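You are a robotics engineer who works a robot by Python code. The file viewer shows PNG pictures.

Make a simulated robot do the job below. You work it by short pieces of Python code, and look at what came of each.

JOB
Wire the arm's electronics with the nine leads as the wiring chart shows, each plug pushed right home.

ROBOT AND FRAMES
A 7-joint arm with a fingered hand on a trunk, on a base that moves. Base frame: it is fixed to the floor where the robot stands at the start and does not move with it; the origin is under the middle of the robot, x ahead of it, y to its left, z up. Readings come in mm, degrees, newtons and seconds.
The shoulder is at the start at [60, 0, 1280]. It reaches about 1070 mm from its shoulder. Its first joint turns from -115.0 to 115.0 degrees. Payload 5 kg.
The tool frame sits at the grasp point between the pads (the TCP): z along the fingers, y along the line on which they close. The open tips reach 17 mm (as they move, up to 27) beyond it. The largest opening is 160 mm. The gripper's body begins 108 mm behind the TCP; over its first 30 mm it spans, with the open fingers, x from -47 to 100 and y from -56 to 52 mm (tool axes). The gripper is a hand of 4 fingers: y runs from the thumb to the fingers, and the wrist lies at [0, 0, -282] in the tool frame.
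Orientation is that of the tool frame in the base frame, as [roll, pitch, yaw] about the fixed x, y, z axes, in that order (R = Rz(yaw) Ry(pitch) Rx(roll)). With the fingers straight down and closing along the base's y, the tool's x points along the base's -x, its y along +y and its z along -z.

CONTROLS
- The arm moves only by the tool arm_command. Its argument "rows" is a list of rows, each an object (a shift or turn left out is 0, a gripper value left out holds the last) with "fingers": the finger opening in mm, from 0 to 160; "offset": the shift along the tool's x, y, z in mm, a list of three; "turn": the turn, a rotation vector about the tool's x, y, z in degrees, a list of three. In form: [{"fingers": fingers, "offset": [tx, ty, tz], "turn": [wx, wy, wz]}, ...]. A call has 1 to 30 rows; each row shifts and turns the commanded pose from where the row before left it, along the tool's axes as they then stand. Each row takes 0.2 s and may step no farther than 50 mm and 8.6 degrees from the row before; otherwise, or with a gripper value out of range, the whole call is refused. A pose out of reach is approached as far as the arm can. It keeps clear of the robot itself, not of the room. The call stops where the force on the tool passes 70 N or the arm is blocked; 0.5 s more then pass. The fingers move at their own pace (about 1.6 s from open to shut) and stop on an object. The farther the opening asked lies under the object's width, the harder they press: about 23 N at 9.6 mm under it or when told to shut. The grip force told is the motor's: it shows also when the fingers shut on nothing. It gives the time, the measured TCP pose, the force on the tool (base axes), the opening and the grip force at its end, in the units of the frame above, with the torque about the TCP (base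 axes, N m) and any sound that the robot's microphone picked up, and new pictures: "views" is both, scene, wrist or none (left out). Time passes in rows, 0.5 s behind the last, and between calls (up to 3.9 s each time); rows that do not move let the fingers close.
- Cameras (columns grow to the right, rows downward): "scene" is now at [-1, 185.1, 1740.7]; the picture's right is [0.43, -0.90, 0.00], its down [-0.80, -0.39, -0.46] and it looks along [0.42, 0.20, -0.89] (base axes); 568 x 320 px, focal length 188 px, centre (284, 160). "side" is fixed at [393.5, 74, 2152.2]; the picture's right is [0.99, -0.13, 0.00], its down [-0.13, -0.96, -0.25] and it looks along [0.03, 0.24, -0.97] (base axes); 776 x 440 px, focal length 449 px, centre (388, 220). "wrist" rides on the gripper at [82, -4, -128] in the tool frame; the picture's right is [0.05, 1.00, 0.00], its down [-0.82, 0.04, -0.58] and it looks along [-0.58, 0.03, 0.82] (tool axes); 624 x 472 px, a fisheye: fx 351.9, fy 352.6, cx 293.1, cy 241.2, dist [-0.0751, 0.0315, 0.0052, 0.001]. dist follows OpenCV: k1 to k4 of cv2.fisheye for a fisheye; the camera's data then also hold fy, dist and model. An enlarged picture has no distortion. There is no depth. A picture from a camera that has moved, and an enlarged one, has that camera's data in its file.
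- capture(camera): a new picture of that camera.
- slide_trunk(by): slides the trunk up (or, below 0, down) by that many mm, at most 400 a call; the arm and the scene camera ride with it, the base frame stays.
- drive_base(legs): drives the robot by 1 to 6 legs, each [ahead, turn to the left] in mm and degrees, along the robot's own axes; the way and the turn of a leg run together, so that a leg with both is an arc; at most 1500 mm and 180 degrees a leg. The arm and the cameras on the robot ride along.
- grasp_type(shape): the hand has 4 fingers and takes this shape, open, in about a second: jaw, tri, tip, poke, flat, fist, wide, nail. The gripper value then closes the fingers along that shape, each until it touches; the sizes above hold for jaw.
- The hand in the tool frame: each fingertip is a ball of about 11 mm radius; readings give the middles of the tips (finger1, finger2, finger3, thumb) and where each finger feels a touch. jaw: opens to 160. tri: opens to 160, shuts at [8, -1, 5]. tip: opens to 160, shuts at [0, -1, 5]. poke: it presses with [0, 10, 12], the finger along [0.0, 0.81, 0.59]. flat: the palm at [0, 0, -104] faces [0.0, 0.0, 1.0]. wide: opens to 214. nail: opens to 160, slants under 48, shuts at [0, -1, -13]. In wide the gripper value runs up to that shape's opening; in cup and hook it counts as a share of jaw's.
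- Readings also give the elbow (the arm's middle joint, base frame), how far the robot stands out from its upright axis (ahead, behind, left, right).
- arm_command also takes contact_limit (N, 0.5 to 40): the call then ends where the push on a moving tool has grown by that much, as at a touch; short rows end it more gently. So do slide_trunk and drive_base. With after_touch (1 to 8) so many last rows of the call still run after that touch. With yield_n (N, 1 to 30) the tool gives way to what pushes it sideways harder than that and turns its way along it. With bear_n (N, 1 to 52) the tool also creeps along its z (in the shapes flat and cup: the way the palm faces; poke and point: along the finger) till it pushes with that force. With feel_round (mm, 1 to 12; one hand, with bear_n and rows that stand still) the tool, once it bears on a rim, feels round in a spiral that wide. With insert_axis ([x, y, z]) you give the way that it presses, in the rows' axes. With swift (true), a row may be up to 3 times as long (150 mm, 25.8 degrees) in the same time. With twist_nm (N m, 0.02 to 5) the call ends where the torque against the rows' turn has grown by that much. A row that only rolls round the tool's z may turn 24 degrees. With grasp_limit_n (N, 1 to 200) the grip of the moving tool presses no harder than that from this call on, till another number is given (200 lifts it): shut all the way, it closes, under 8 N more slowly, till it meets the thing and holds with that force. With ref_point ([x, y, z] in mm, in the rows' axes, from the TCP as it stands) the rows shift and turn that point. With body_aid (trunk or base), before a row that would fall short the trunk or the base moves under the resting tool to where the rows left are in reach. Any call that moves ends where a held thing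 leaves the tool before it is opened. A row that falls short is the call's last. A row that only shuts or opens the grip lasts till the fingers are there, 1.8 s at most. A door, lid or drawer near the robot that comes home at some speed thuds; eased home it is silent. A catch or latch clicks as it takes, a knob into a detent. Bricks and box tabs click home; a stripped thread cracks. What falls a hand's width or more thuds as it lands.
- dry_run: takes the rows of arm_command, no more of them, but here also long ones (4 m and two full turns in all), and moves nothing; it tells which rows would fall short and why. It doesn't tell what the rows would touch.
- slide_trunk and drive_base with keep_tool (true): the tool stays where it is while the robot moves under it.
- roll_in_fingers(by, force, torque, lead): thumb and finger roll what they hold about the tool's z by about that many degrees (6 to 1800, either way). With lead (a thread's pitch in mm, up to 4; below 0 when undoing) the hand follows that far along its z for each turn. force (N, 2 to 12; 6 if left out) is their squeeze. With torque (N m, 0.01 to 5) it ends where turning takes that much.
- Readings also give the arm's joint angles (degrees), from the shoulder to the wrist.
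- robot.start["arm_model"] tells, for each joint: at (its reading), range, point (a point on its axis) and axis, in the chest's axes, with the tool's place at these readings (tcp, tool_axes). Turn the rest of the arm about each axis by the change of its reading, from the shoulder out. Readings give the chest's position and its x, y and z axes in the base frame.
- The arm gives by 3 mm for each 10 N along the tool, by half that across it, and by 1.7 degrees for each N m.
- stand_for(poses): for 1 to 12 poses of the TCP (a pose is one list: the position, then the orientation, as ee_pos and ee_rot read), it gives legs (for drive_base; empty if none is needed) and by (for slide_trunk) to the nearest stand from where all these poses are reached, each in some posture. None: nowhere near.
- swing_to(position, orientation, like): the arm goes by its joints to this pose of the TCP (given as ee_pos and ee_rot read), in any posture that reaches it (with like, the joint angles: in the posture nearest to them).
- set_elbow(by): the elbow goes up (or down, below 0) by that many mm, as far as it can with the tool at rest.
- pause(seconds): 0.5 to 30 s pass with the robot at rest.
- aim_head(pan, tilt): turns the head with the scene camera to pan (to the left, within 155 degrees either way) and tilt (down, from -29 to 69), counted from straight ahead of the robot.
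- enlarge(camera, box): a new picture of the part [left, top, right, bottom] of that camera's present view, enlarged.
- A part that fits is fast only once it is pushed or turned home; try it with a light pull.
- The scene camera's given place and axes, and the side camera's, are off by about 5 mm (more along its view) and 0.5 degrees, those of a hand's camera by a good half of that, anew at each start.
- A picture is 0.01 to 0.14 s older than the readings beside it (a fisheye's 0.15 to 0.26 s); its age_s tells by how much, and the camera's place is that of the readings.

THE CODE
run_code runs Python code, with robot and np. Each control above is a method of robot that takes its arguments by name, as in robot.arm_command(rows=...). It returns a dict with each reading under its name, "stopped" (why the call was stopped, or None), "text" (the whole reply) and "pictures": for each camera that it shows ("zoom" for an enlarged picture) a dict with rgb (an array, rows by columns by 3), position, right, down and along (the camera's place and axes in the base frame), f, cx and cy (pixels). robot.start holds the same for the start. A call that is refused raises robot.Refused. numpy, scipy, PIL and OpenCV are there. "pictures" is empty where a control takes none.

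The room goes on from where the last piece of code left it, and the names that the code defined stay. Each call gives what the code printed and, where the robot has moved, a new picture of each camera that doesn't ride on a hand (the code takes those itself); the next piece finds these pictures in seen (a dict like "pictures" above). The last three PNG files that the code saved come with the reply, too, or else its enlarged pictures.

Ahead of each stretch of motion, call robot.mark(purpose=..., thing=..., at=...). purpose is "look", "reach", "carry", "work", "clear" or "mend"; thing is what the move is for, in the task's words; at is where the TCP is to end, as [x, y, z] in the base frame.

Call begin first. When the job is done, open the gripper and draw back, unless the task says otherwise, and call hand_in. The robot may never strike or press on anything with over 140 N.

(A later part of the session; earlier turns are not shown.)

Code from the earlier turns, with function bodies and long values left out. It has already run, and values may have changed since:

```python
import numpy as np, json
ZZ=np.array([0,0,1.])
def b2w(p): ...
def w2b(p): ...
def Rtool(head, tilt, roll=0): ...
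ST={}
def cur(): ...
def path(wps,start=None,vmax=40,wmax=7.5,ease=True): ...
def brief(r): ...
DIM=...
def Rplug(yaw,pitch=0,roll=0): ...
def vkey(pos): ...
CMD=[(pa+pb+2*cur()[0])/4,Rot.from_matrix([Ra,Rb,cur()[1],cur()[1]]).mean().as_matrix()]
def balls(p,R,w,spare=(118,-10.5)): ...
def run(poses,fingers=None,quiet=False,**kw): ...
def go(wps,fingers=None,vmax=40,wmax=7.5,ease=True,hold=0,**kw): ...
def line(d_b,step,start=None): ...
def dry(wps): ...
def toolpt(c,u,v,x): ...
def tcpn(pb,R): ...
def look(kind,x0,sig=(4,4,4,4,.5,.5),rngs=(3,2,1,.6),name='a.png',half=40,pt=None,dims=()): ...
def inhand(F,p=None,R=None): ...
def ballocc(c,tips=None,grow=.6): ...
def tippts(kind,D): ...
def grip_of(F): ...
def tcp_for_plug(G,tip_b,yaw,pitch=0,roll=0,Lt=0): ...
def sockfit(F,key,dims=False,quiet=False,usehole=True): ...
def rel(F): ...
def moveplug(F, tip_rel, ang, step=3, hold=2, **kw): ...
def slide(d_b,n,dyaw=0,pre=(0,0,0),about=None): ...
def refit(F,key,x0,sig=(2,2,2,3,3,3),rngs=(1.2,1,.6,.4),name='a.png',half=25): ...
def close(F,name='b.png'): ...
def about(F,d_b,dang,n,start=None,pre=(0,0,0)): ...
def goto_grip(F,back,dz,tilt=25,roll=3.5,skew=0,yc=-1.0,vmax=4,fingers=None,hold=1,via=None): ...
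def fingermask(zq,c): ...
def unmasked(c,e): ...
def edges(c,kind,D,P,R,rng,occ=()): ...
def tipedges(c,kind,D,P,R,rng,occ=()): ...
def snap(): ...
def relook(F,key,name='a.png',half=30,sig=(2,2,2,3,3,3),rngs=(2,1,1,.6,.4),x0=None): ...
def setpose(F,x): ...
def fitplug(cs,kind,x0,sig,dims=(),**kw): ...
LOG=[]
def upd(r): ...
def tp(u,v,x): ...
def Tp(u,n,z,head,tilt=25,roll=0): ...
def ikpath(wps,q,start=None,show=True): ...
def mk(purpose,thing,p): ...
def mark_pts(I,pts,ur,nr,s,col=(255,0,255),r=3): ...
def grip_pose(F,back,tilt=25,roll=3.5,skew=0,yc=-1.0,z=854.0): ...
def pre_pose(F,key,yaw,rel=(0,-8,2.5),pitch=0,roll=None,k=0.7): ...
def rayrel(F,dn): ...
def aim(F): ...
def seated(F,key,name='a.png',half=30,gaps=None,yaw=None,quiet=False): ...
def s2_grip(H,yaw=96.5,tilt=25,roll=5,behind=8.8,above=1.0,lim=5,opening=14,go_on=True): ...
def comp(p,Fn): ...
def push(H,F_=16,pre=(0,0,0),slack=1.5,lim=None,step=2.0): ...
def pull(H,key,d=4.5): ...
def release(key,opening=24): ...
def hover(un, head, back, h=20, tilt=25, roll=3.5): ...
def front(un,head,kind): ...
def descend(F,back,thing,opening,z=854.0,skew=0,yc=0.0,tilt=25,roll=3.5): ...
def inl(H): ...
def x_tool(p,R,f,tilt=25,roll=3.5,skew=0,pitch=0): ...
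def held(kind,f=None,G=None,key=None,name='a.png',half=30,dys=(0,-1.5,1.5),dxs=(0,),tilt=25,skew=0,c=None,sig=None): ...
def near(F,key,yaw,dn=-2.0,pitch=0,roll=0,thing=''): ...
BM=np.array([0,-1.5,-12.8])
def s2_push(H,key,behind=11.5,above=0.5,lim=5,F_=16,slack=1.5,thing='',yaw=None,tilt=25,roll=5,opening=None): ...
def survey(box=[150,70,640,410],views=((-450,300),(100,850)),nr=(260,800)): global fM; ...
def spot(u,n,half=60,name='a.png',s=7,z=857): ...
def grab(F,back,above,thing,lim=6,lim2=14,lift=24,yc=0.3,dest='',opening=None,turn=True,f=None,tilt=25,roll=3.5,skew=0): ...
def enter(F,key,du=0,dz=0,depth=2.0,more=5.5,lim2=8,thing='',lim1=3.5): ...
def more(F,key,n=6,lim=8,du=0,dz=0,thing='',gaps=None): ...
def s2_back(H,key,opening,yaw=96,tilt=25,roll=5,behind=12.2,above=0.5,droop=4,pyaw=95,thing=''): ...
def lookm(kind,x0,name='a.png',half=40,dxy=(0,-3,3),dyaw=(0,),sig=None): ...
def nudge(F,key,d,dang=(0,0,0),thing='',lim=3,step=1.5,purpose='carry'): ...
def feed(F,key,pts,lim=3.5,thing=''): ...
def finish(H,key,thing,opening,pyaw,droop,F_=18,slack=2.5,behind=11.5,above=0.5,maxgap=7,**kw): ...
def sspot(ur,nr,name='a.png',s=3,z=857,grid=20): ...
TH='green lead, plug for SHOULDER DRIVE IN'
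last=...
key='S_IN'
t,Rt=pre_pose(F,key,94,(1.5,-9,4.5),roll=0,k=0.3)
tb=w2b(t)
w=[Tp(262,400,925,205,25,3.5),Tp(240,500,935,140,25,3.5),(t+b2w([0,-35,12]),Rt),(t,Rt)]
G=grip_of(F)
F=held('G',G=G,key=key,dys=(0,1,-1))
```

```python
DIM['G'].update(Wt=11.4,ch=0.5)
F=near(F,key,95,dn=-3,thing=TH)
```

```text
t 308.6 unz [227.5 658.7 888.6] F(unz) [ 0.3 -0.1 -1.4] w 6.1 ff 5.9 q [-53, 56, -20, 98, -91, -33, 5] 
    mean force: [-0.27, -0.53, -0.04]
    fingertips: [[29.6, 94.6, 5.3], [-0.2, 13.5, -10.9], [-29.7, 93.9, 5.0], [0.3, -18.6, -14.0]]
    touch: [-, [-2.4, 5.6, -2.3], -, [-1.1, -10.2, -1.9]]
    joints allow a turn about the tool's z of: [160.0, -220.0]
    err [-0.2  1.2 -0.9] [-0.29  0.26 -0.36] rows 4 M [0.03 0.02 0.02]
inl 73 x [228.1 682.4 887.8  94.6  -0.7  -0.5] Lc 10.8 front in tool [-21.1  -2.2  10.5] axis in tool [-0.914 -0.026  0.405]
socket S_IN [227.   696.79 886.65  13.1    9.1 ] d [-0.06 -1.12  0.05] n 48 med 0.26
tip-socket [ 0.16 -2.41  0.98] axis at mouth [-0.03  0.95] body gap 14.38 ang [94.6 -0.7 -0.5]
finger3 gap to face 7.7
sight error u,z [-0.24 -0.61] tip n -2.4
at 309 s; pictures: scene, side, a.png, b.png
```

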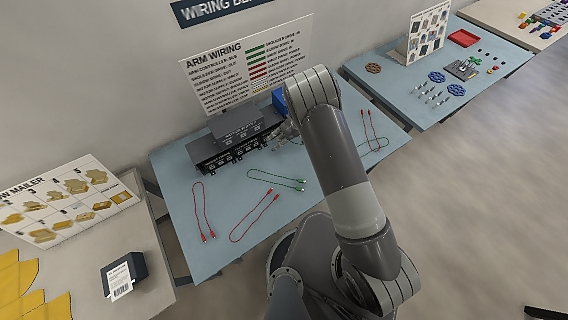

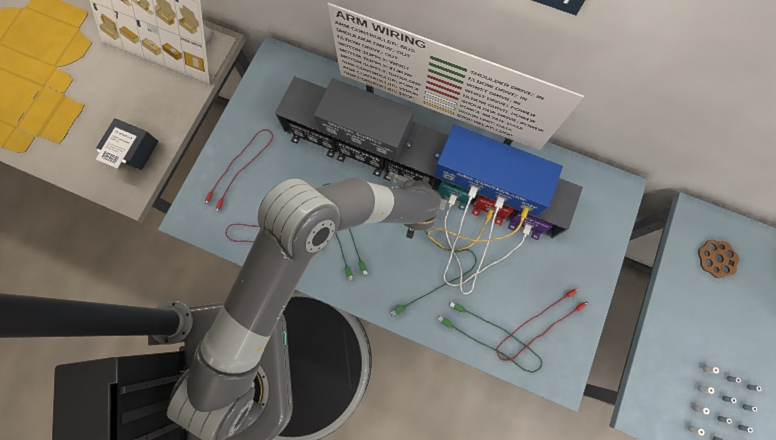

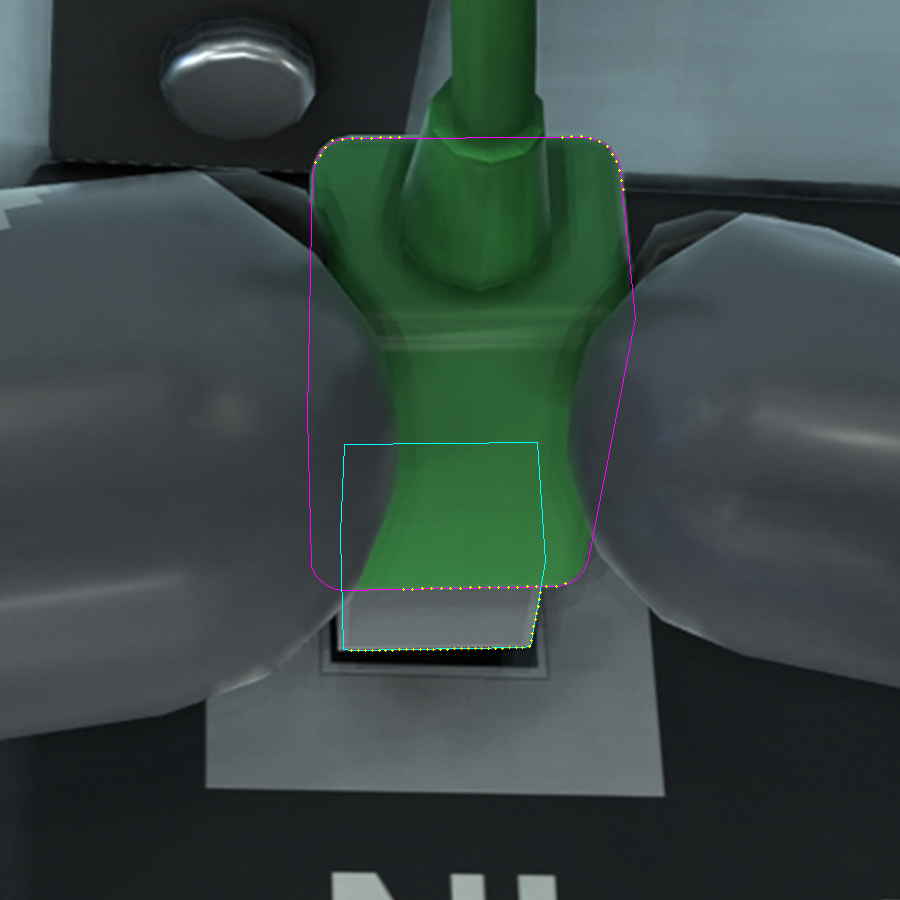

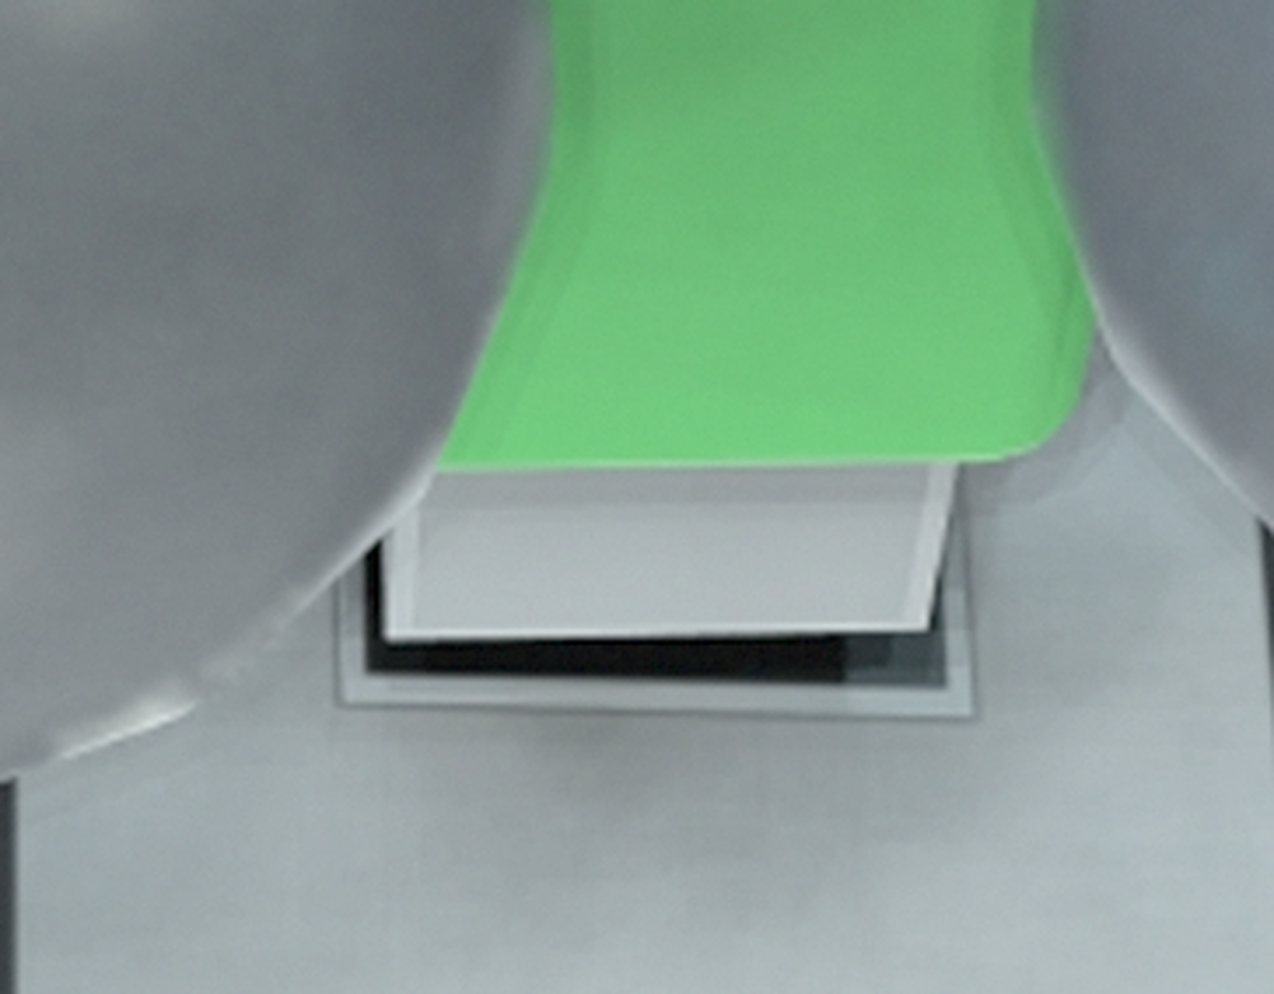

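```python
F=feed(F,key,[(0,0.4,-0.7),(0,1.6,-0.9),(0,2.9,-0.9),(0,4.2,-0.9),(0,5.4,-0.9)],lim=3.5,thing=TH)
```

```text
t 310.0 unz [227.8 662.2 887.6] F(unz) [-0.4 -0.6  0.3] w 6.1 ff 6.5 q [-53, 57, -20, 97, -92, -33, 6] 
    fingertips: [[29.6, 94.6, 5.3], [-0.2, 13.5, -10.9], [-29.7, 93.9, 5.0], [0.3, -18.6, -14.0]]
    touch: [-, [-1.9, 5.6, -2.3], -, [-1.9, -10.3, -2.1]]
    joints allow a turn about the tool's z of: [160.0, -180.0]
    err [ 0.1 -0.7 -1. ] [-0.29  0.26 -0.36] rows 6 M [0.   0.01 0.02]
inl 72 x [227.7 687.7 886.5  94.5  -0.3  -0.3] Lc 10.7 front in tool [-21.1  -2.1  10.2] axis in tool [-0.917 -0.024  0.398]
socket S_IN [227.74 697.6  887.24  13.1    9.1 ] d [ 0.68 -0.31  0.64] n 41 med 0.21
tip-socket [-0.97  2.11 -0.77] axis at mouth [-0.81 -0.76] body gap 9.86 ang [94.5 -0.3 -0.3]
finger3 gap to face 2.8
sight error u,z [-0.7   0.12] tip n 2.1
at 310 s; pictures: scene, side, a.png, b.png
```

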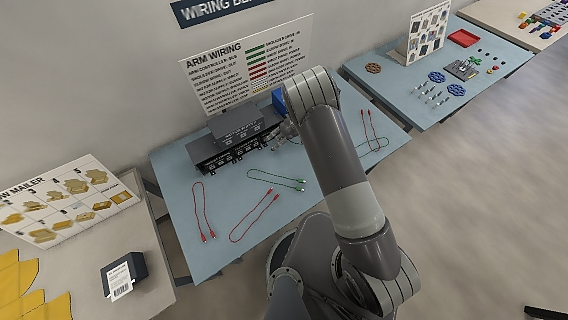

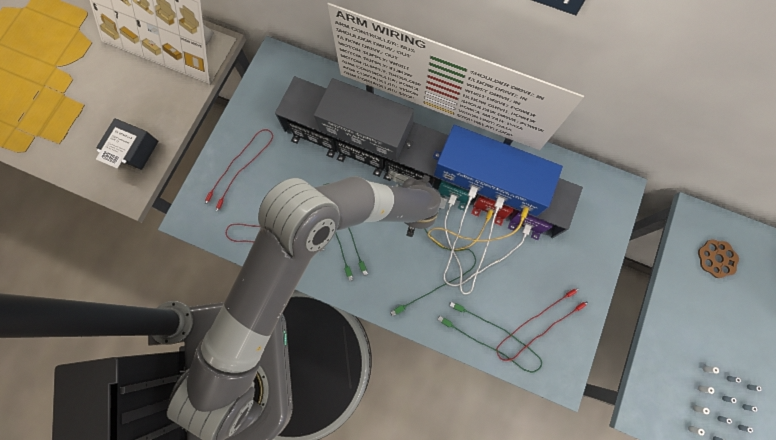

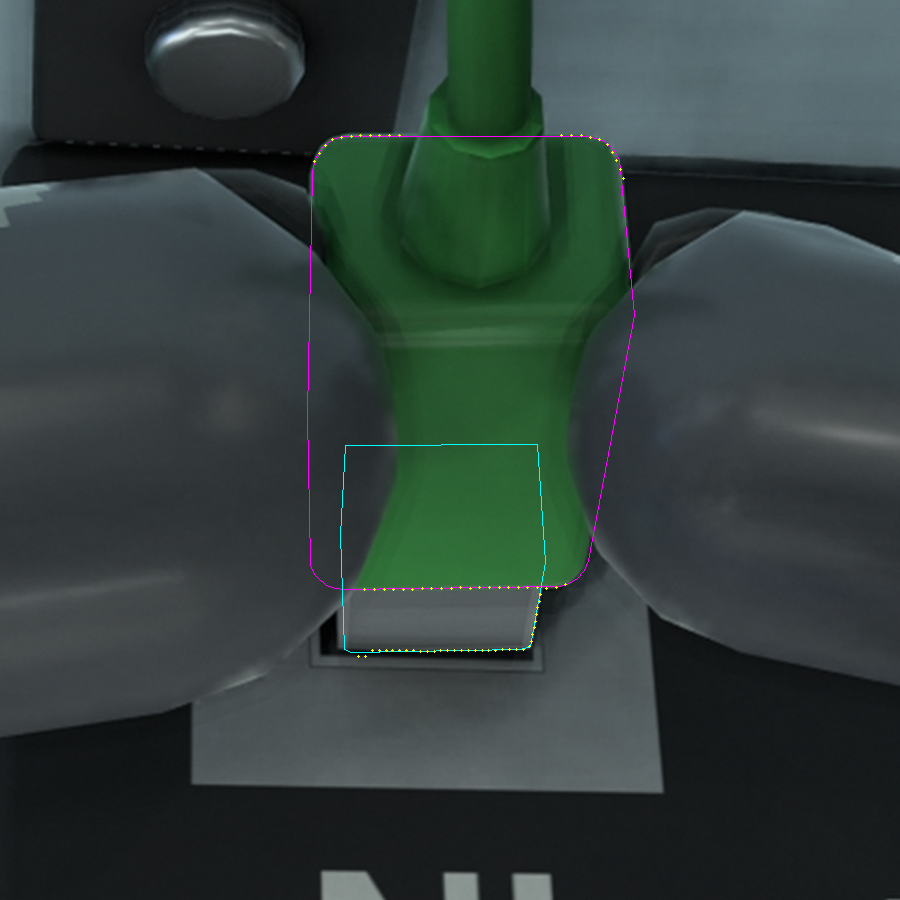

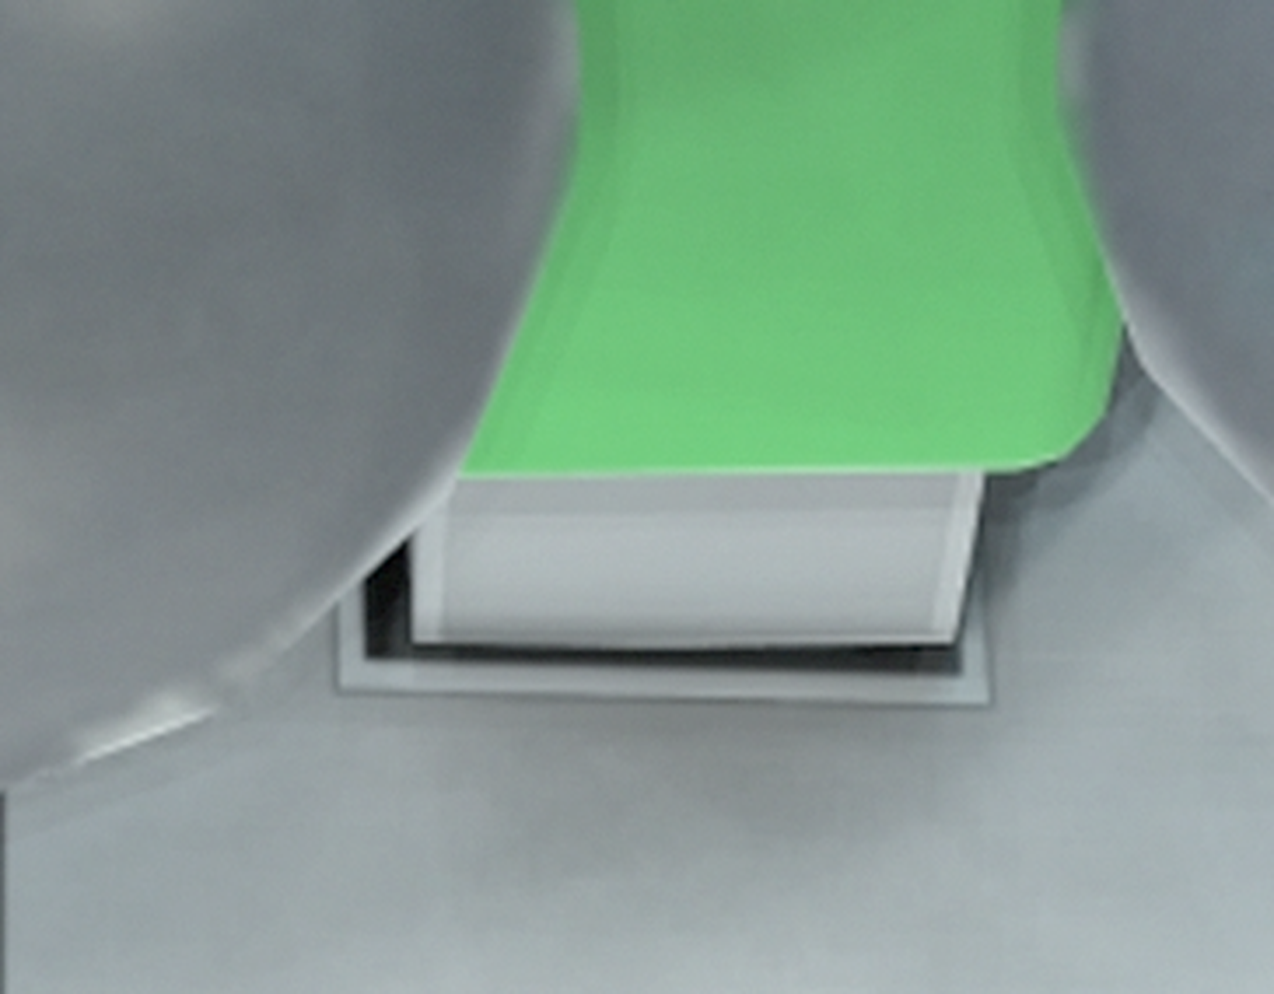

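```python
def more2(F,key,d,dyaw,lim=8,thing='',gaps=None,dp=0):
    mk('work',thing or 'plug into '+key,CMD[0]+b2w(d)); n=max(2,int(np.ceil(np.linalg.norm(d)/1.4)))
    ps=about(F,d,(dyaw,dp,0),n); ps+=[ps[-1]]; r=run(ps,fingers=0,contact_limit=lim)
    H=seated(F,key,gaps=gaps); close(H); return H
H=more2(F,key,(0.3,5.5,0.3),2,lim=7,thing=TH,gaps=(3,5,7,9))
```

```text
t 311.3 unz [229.4 667.9 888.3] F(unz) [ 0.3 -3.4 -1.3] w 6.2 ff 14.0 q [-53, 58, -20, 95, -93, -34, 6] 
    fingertips: [[29.6, 94.6, 5.3], [-0.2, 13.5, -10.9], [-30.2, 95.2, 4.5], [0.3, -18.6, -14.0]]
    touch: [-, [-1.3, 5.9, -2.5], -, [-1.0, -10.1, -2.6]]
    joints allow a turn about the tool's z of: [160.0, -180.0]
    err [ 0.2 -0.5 -0.6] [-0.16 -0.1  -0.42] rows 5 M [-0.02 -0.01  0.  ]
inliers 38 front in tool [-20.6  -1.6  10.6] rear in tool [ 5.1 -1.4 -0.5]
tip-socket [-0.56  4.49  0.05] axis at mouth [0.02 0.04] body gap 7.41 ang [97.3  0.1  0.7]
finger3 gap to face 3.0
at 311 s; pictures: scene, side, a.png, b.png
```

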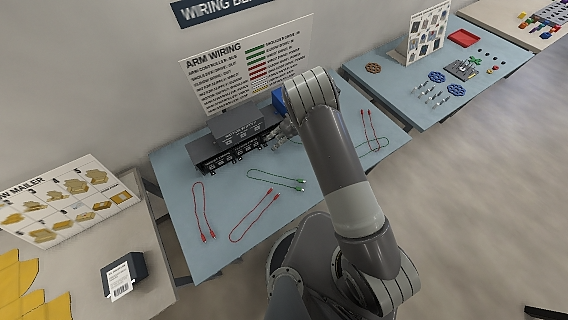

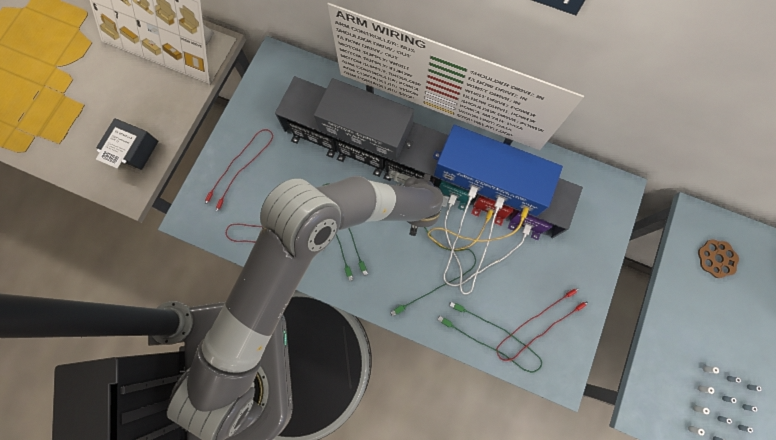

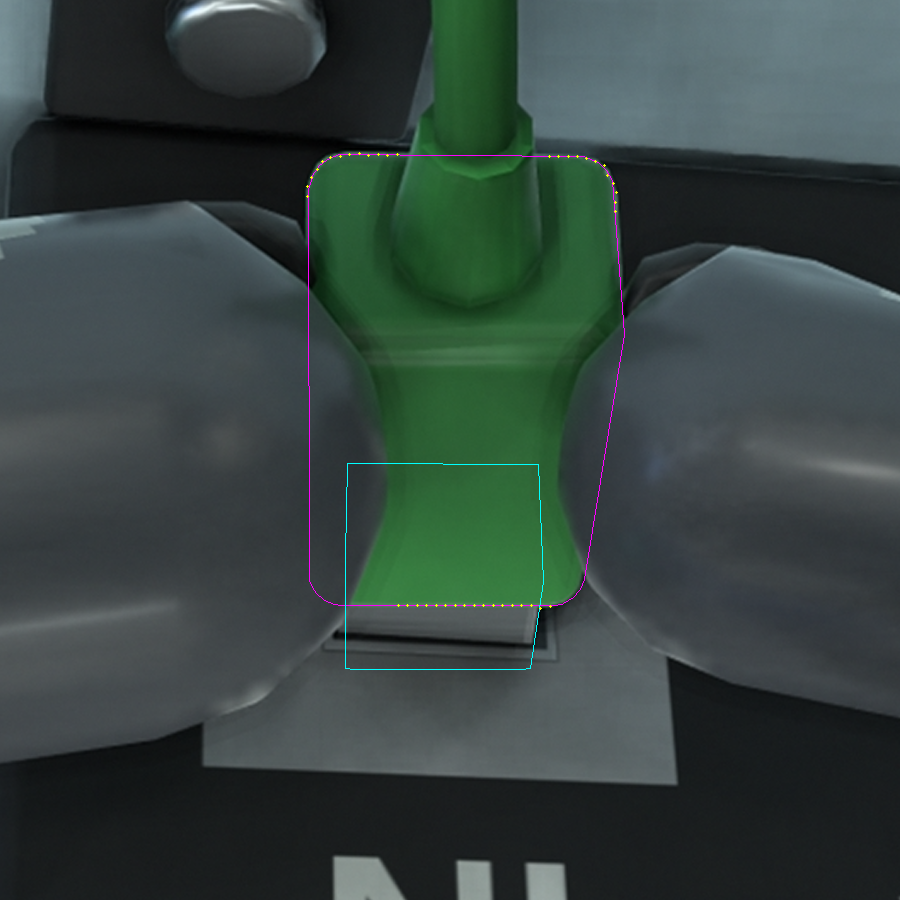

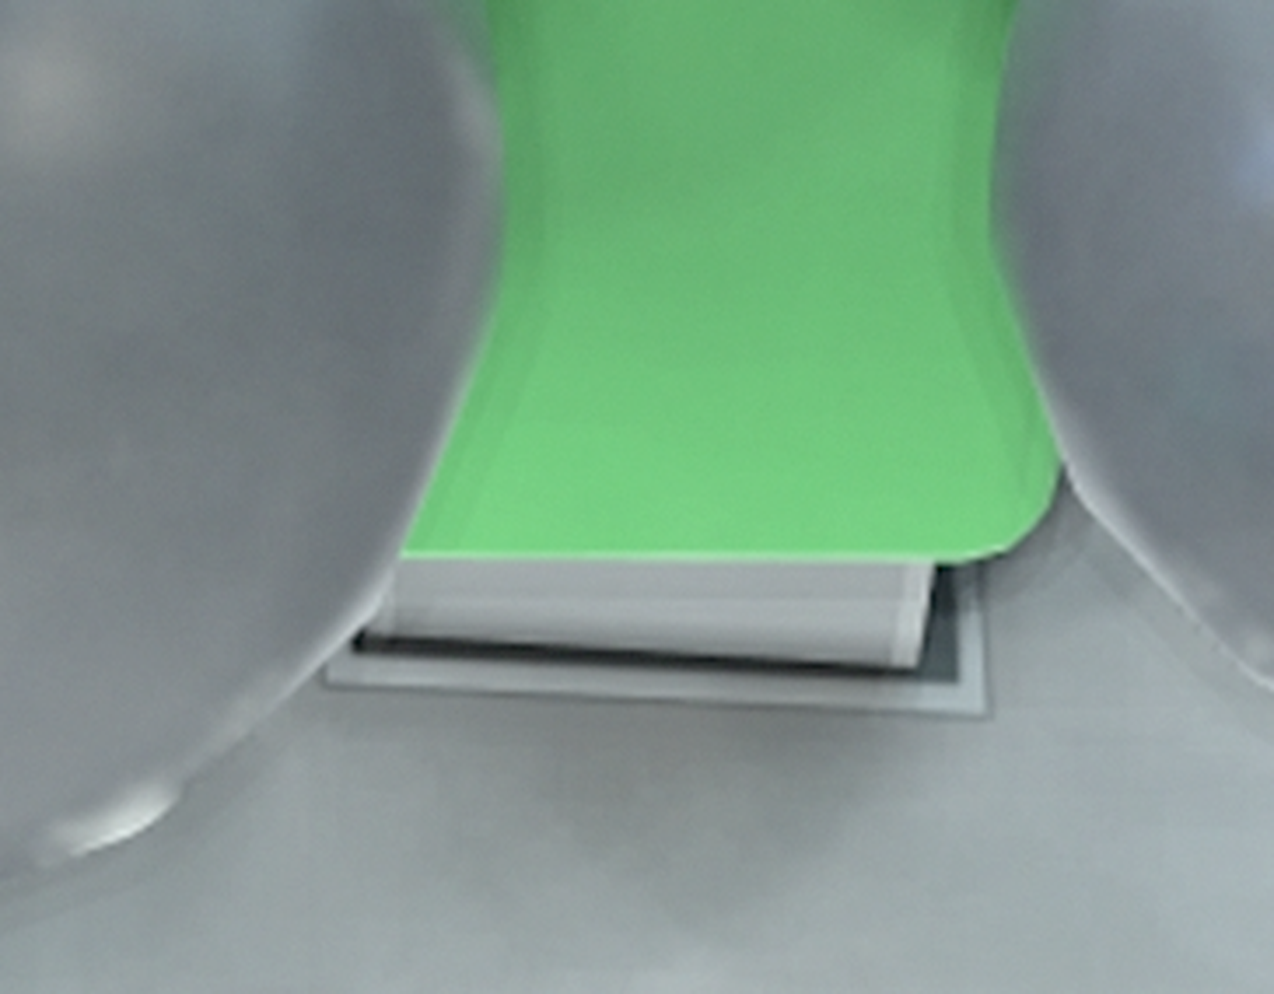

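```python
H['held']=True
H=more2(H,key,(0.5,4,0.2),0,lim=6,thing=TH,gaps=(3,5,7))
```

```text
t 312.3 unz [229.4 669.6 888.4] F(unz) [-0.9 -6.   0.5] w 6.2 ff 14.0 q [-53, 58, -20, 95, -93, -34, 7] 
    fingertips: [[29.6, 94.6, 5.3], [-0.2, 13.5, -10.9], [-30.2, 95.2, 4.5], [0.3, -18.6, -14.0]]
    touch: [-, [-1.7, 6.2, -2.0], -, [0.9, -10.1, -1.7]]
    joints allow a turn about the tool's z of: [160.0, -180.0]
    err [-0.3 -2.9 -0.7] [-0.28  0.07 -0.24] rows 4 M [-0.02 -0.02  0.03]
inliers 37 front in tool [-20.2  -1.3  10.7] rear in tool [ 5.4 -1.3 -0.7]
tip-socket [-0.8   5.64 -0.06] axis at mouth [-0.02  0.  ] body gap 6.25 ang [97.9 -0.6  0.4]
finger3 gap to face 1.9
at 312 s; pictures: scene, side, a.png, b.png
```

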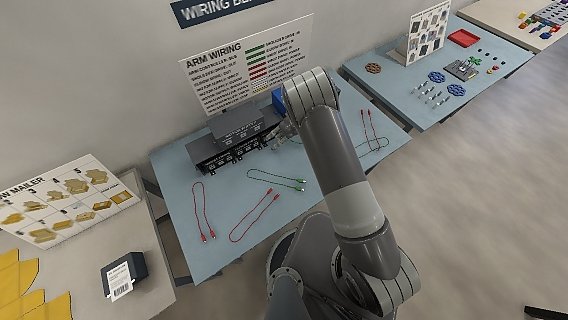

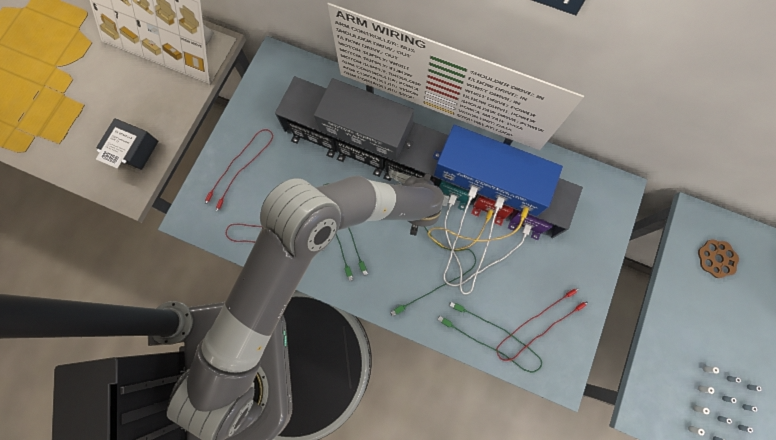

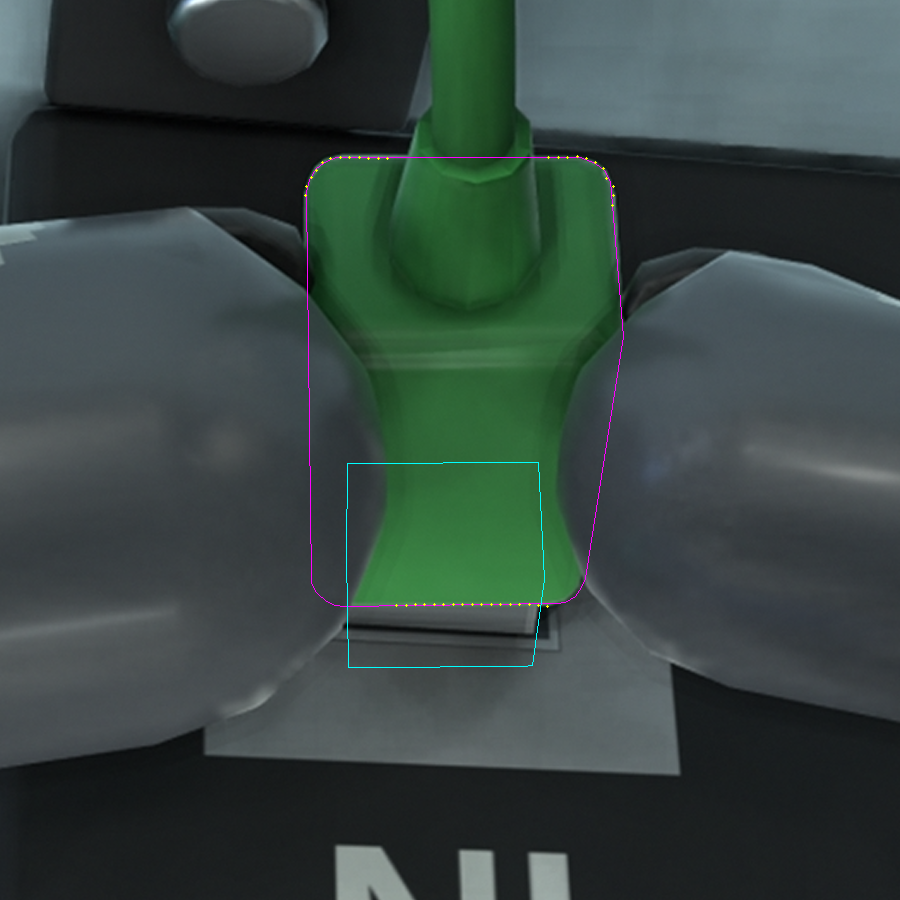

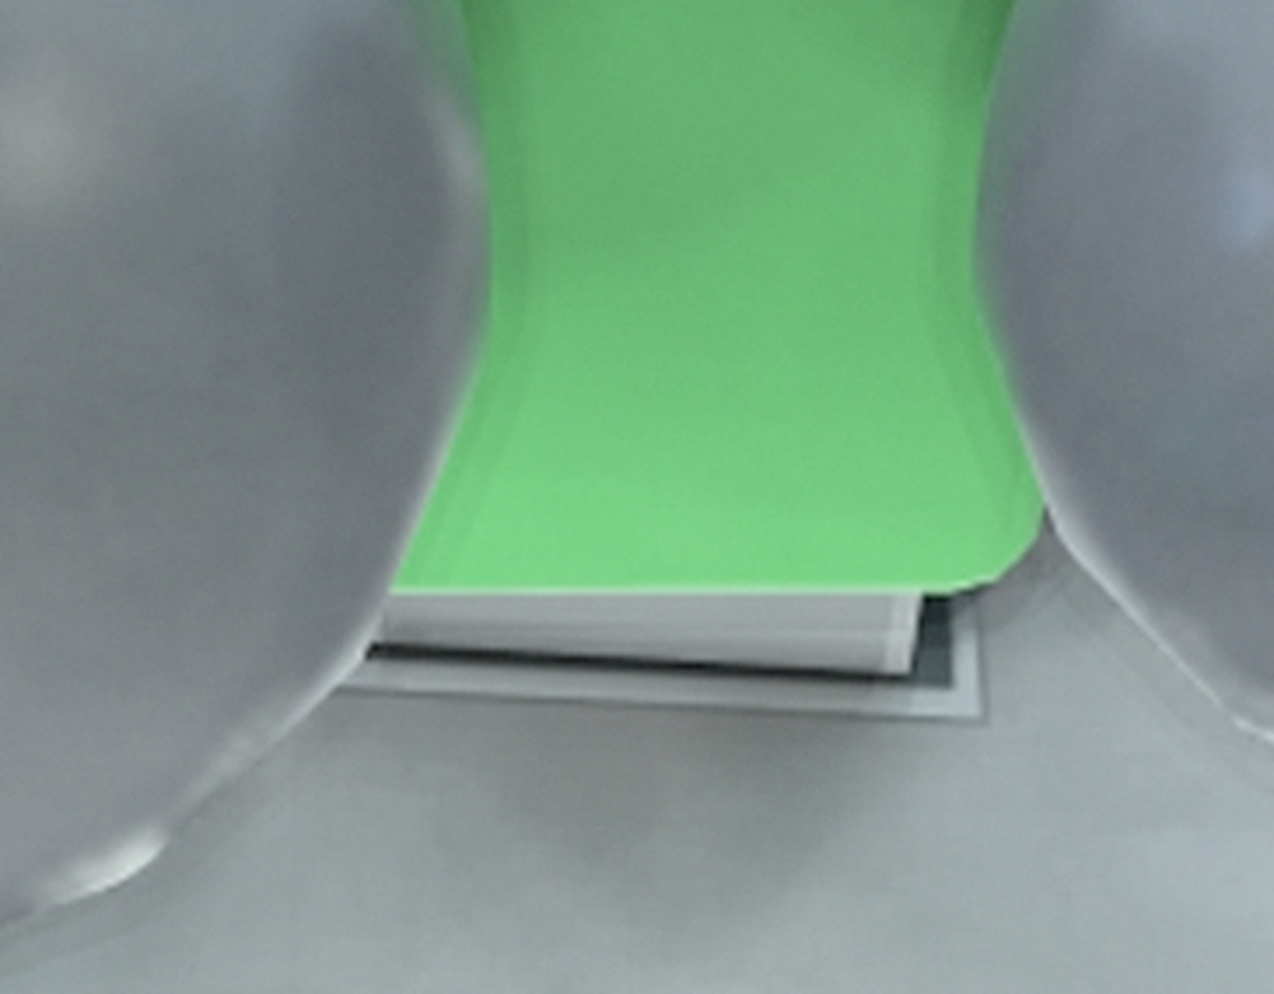

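```python
def s2_back(H,key,opening,yaw=96,tilt=25,roll=5,behind=12.2,above=0.5,droop=4,pyaw=95,thing=''):
    p,R=H['tcp']; gap=H['S'][1]-w2b(H['P'])[1]; a=w2b(Rplug(pyaw,droop,0)[:,0]); b=b2w(H['S']-a*(gap+H['D']['L']+behind))
    Rg=Rtool(yaw,tilt,roll); dR=Rg@CMD[1].T; sh=w2b(b+ZZ*above-dR@R@BM-p); print('back by',sh.round(1))
    Fn=max(0,-w2b(ST['contact_force'])[1]); e=np.array([0,max(min(0,w2b(cur()[0]-CMD[0])[1]),-.45*Fn),0])
    p0,R0=CMD; p0=p0+b2w(e); mk('work',(thing or 'plug in '+key)+', new hold behind it',p0+b2w(sh))
    ps=[(p0,R0)]+path([(p0+b2w(sh*[.5,.6,.2]),R0),(p0+b2w(sh),Rg)],(p0,R0),5,3,False); ps+=[ps[-1]]*2
    r=run(ps,fingers=opening,grasp_limit_n=200)
    G=seated(H,key,yaw=pyaw,gaps=(max(.3,gap-1.5),gap,gap+1.5)); close(G); return G
H=s2_back(H,key,21,pyaw=95,droop=3,behind=12.2,above=0.5,thing=TH)
```

```text
back by [ -1.8 -12.2 -15.4]
t 314.1 unz [226.1 656.9 872.3] F(unz) [0.1 0.1 0.7] w 20.4 ff 0.2 q [-50, 58, -17, 98, -87, -32, -1] 
    mean force: [0.09, -0.13, -0.54]
    fingertips: [[29.7, 123.3, -13.7], [-0.1, 21.0, -11.5], [-29.6, 121.3, -11.4], [-0.2, -23.8, -14.2]]
    joints allow a turn about the tool's z of: [170.0, -210.0]
    err [-1.8 -0.7 -1.4] [-0.3  -0.03  0.04] rows 8 M [ 0.04 -0.    0.02]
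inliers 108 front in tool [-35.7  -3.    0.4] rear in tool [-10.3  -3.9 -11.4]
tip-socket [-0.57  5.71 -0.12] axis at mouth [ 0.24 -0.11] body gap 6.17 ang [98.  -0.1  0.1]
finger3 gap to face 18.8
at 314 s; pictures: scene, side, a.png, b.png
```

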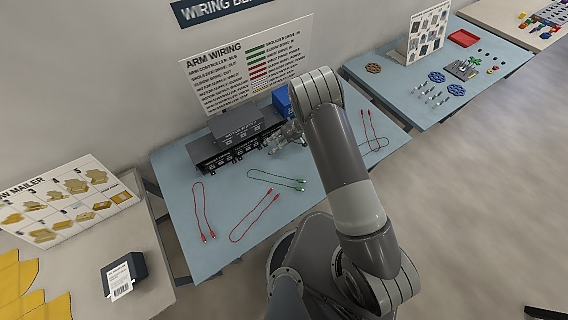

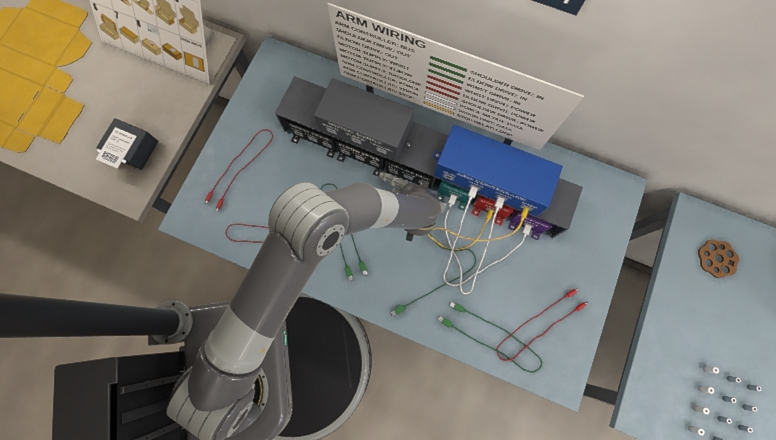

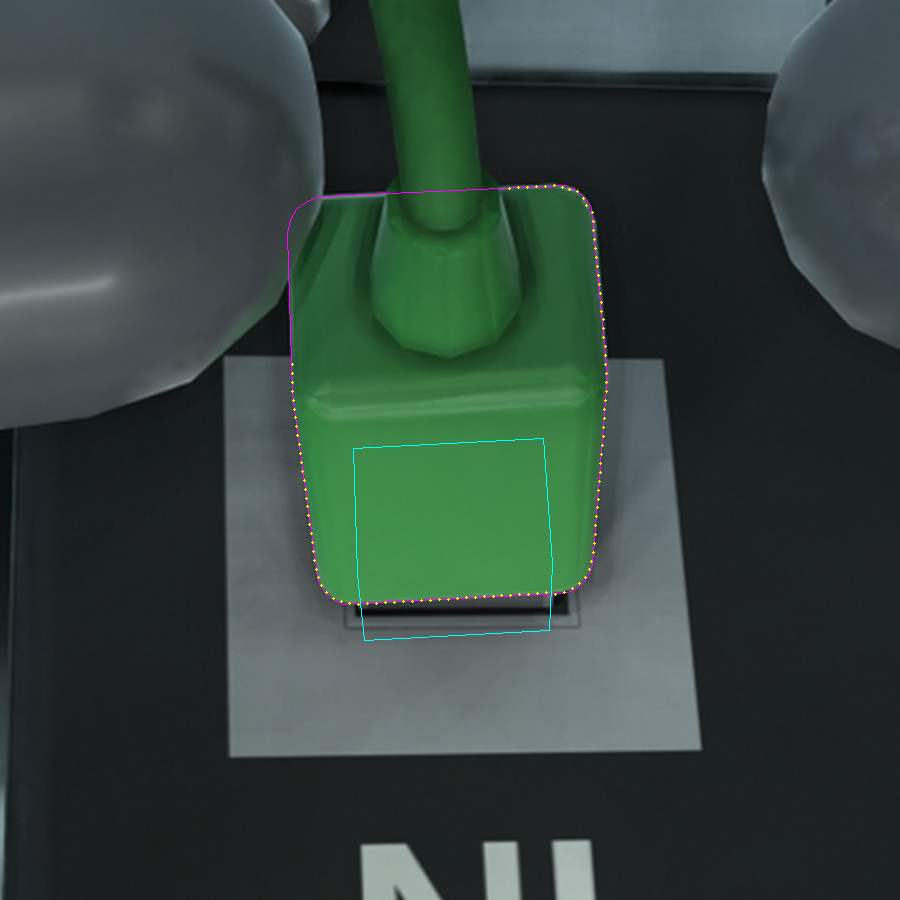

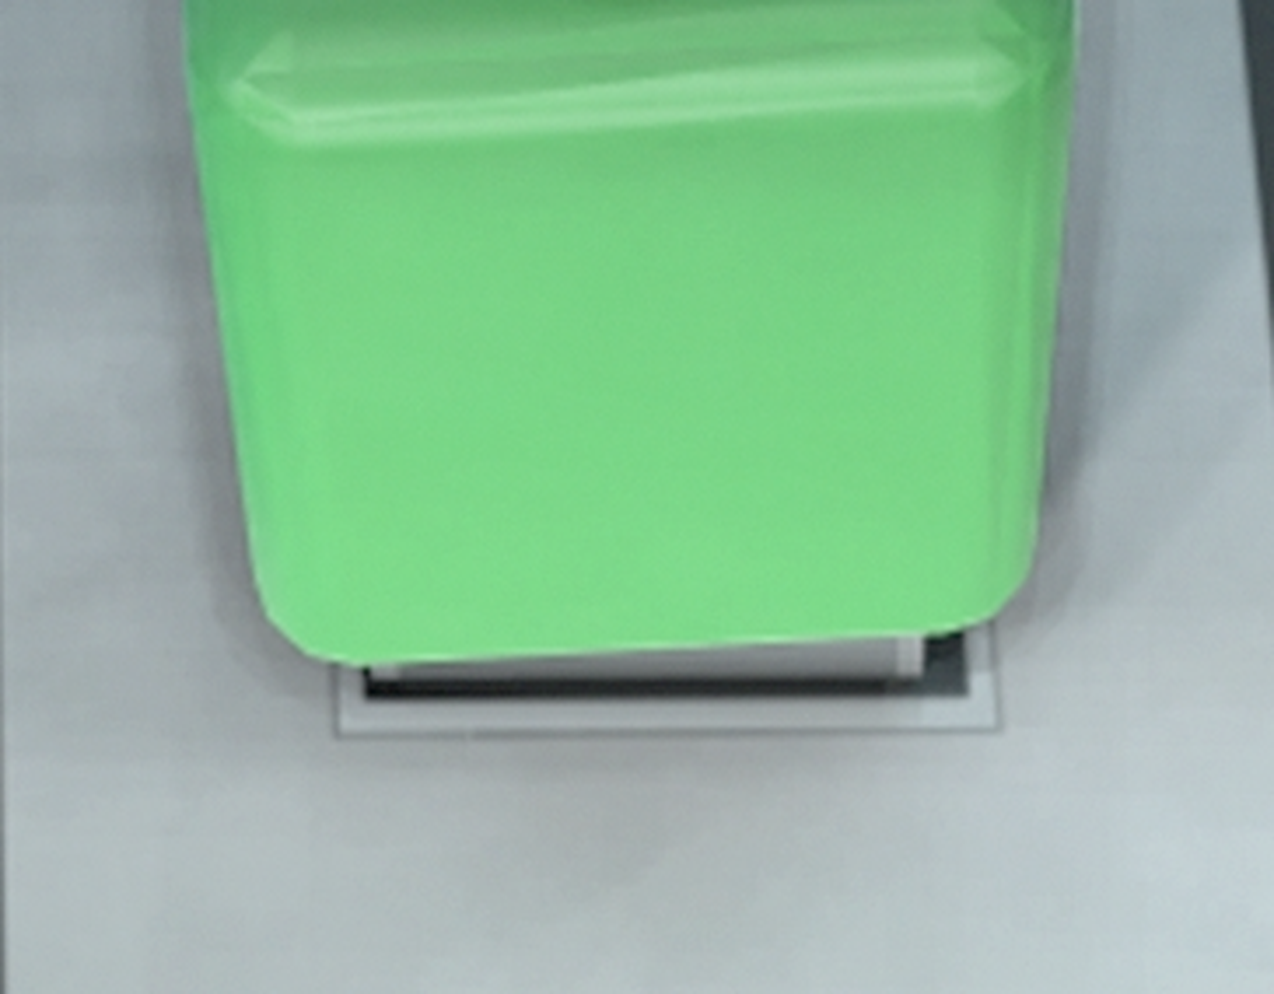

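```python
H=s2_push(H,key,behind=11.5,above=0.5,F_=18,slack=2.0,thing=TH)
if H['snap']: H=pull(H,key); print('HOME',key)
```

```text
shift [ 3.2 -1.2  3.3] straighten [-6.3  0.   0.4] gap 6.2
grip 0.0 4.8 [[0.2, 10.0, -10.7], [-0.2, -14.1, -12.8]] [None, [-2.1, 0.5, -8.5], None, [-3.3, -3.3, -8.0]]
t 318.8 unz [226.  663.2 875.2] F(unz) [  0.9 -15.3   1.1] w 0.0 ff 5.4 q [-51, 58, -18, 96, -88, -32, 2] 
    fingertips: [[29.7, 101.1, 2.3], [-0.1, 9.2, -11.9], [-30.3, 103.2, 1.3], [-0.3, -14.3, -14.1]]
    touch: [-, [-1.7, 1.7, -9.4], -, [-5.5, -8.5, -3.5]]
    joints allow a turn about the tool's z of: [170.0, -210.0]
    heard: snap
    err [ 2.7 -6.6 -3.1] [-0.5  -0.04 -0.26] rows 11 M [ 0.11  0.01 -0.1 ]
inliers 55 front in tool [-34.7  -4.7   2.9] rear in tool [-9.1 -1.6 -8.1]
tip-socket [-0.08 12.09  0.22] axis at mouth [-0.18  0.1 ] body gap -0.09 ang [89.5  0.5 -0.1]
finger3 gap to face 4.5
t 320.0 unz [224.9 660.8 876.5] F(unz) [ 0.   3.6 -0.2] w 0.0 ff 5.2 q [-50, 58, -17, 97, -87, -32, 0] 
    mean force: [2.3, 2.63, 0.26]
    fingertips: [[29.7, 101.1, 2.3], [-0.4, 8.7, -11.0], [-29.6, 101.5, 2.1], [-0.2, -15.3, -12.8]]
    touch: [-, [-3.9, 0.6, -9.3], -, [-4.3, -5.3, -8.9]]
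    joints allow a turn about the tool's z of: [170.0, -210.0]
    err [-0.6  2.1 -0.3] [-0.2  -0.03  0.14] rows 5 M [-0.01  0.    0.01]
inliers 59 front in tool [-36.5  -5.7   4.6] rear in tool [-10.9  -2.1  -6.1]
tip-socket [ 0.07 12.23  0.38] axis at mouth [-0.22  0.11] body gap -0.23 ang [88.6  1.3 -0.3]
finger3 gap to face 7.5
HOME S_IN
at 320 s; pictures: scene, side, b.png, a.png
```

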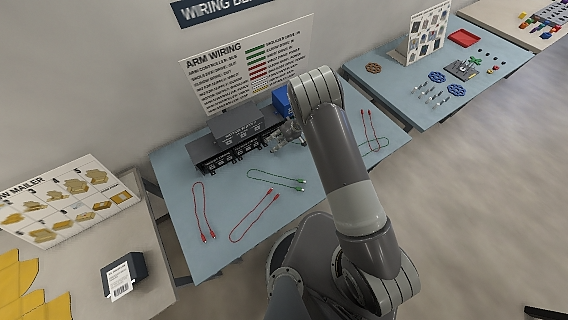

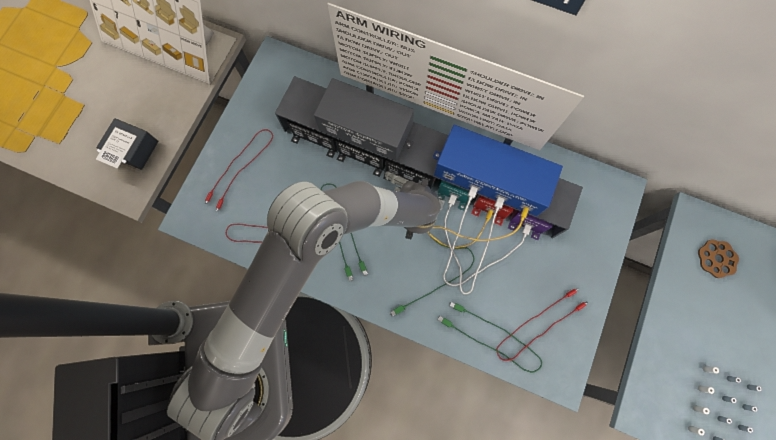

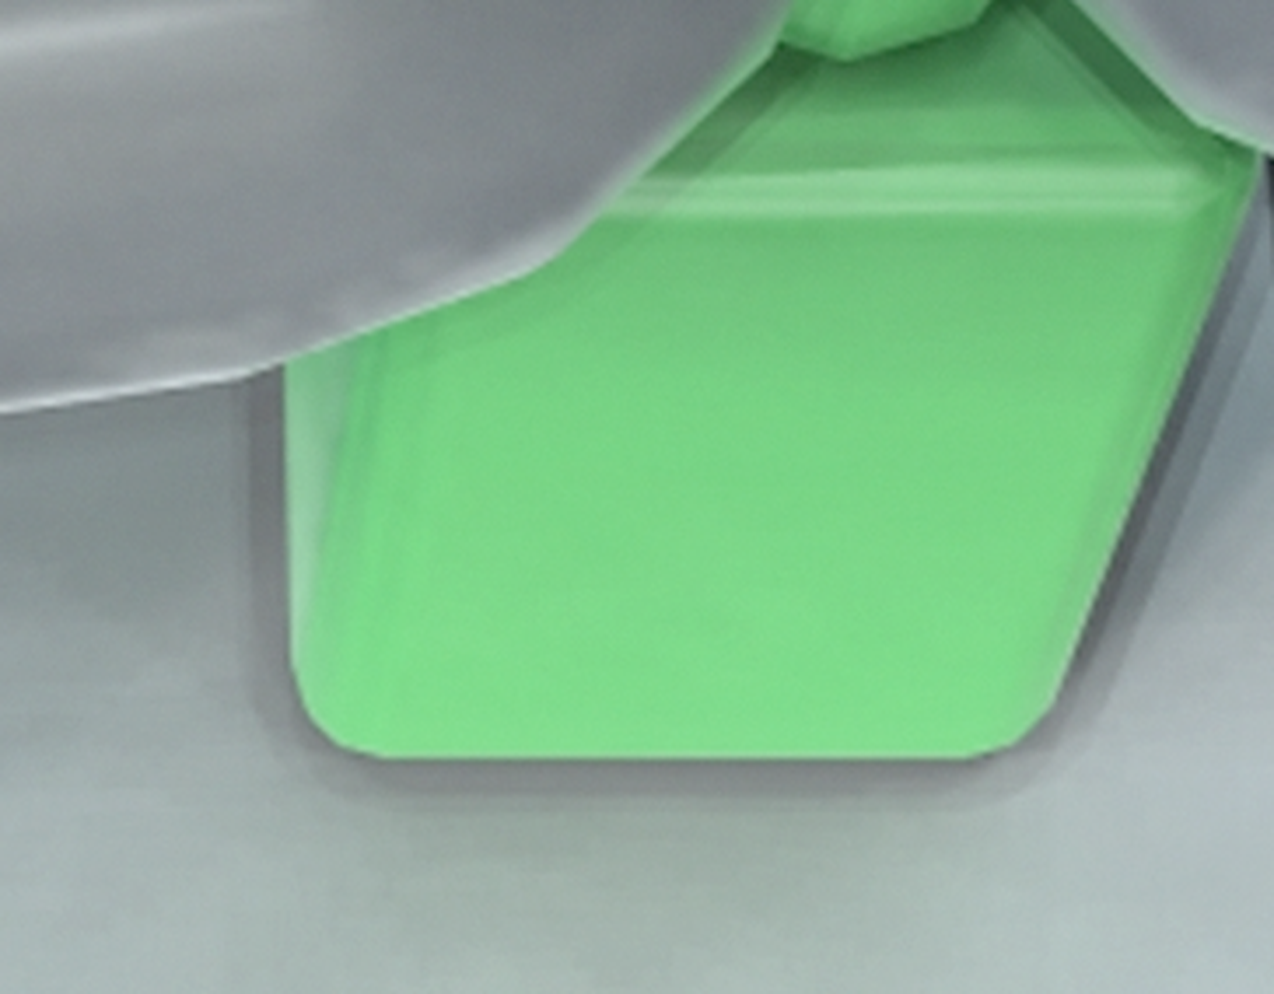

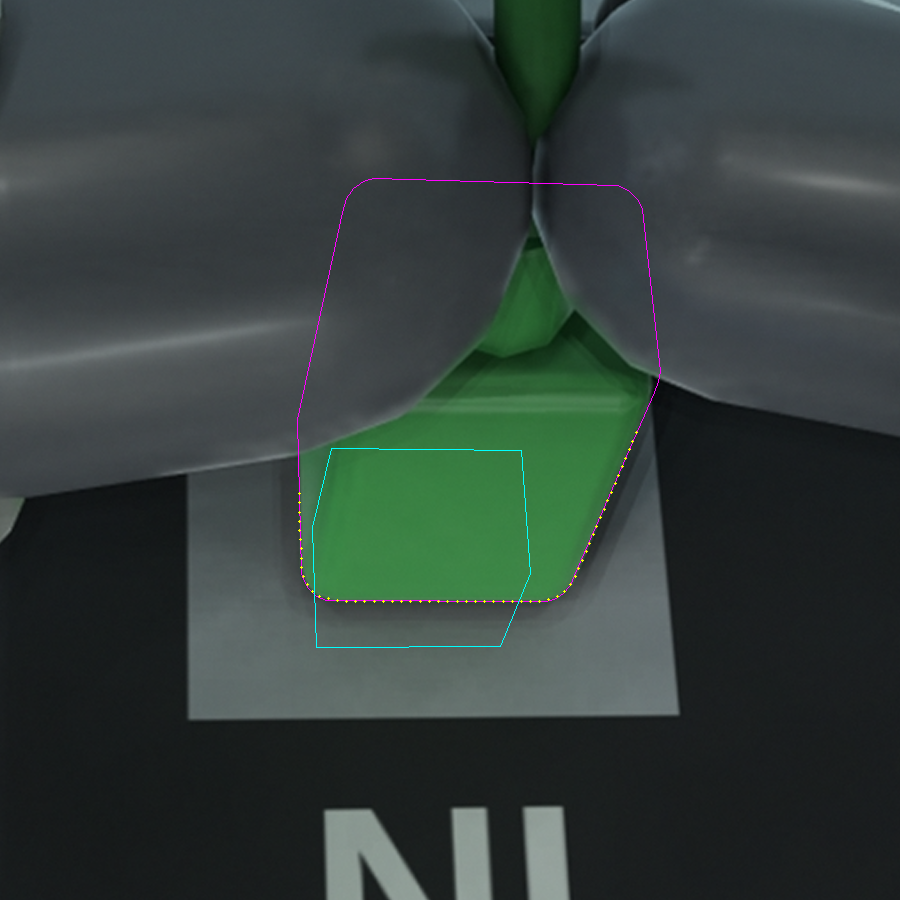

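```python
r=release('SHOULDER DRIVE IN',22); brief(r)
survey(views=((0,650),))
zc=spot(303,336,50,'a.png')
```

```text
t 321.9 unz [223.5 647.8 895.2] F(unz) [-0.5  0.5 -0.8] w 21.7 ff 0.0 q [-51, 54, -18, 101, -88, -32, -1] 
    fingertips: [[30.2, 123.1, -14.3], [0.3, 21.4, -11.2], [-29.8, 122.9, -13.1], [0.4, -23.5, -13.9]]
    joints allow a turn about the tool's z of: [170.0, -210.0]
at 322 s; pictures: scene, side, b.png, a.png
```

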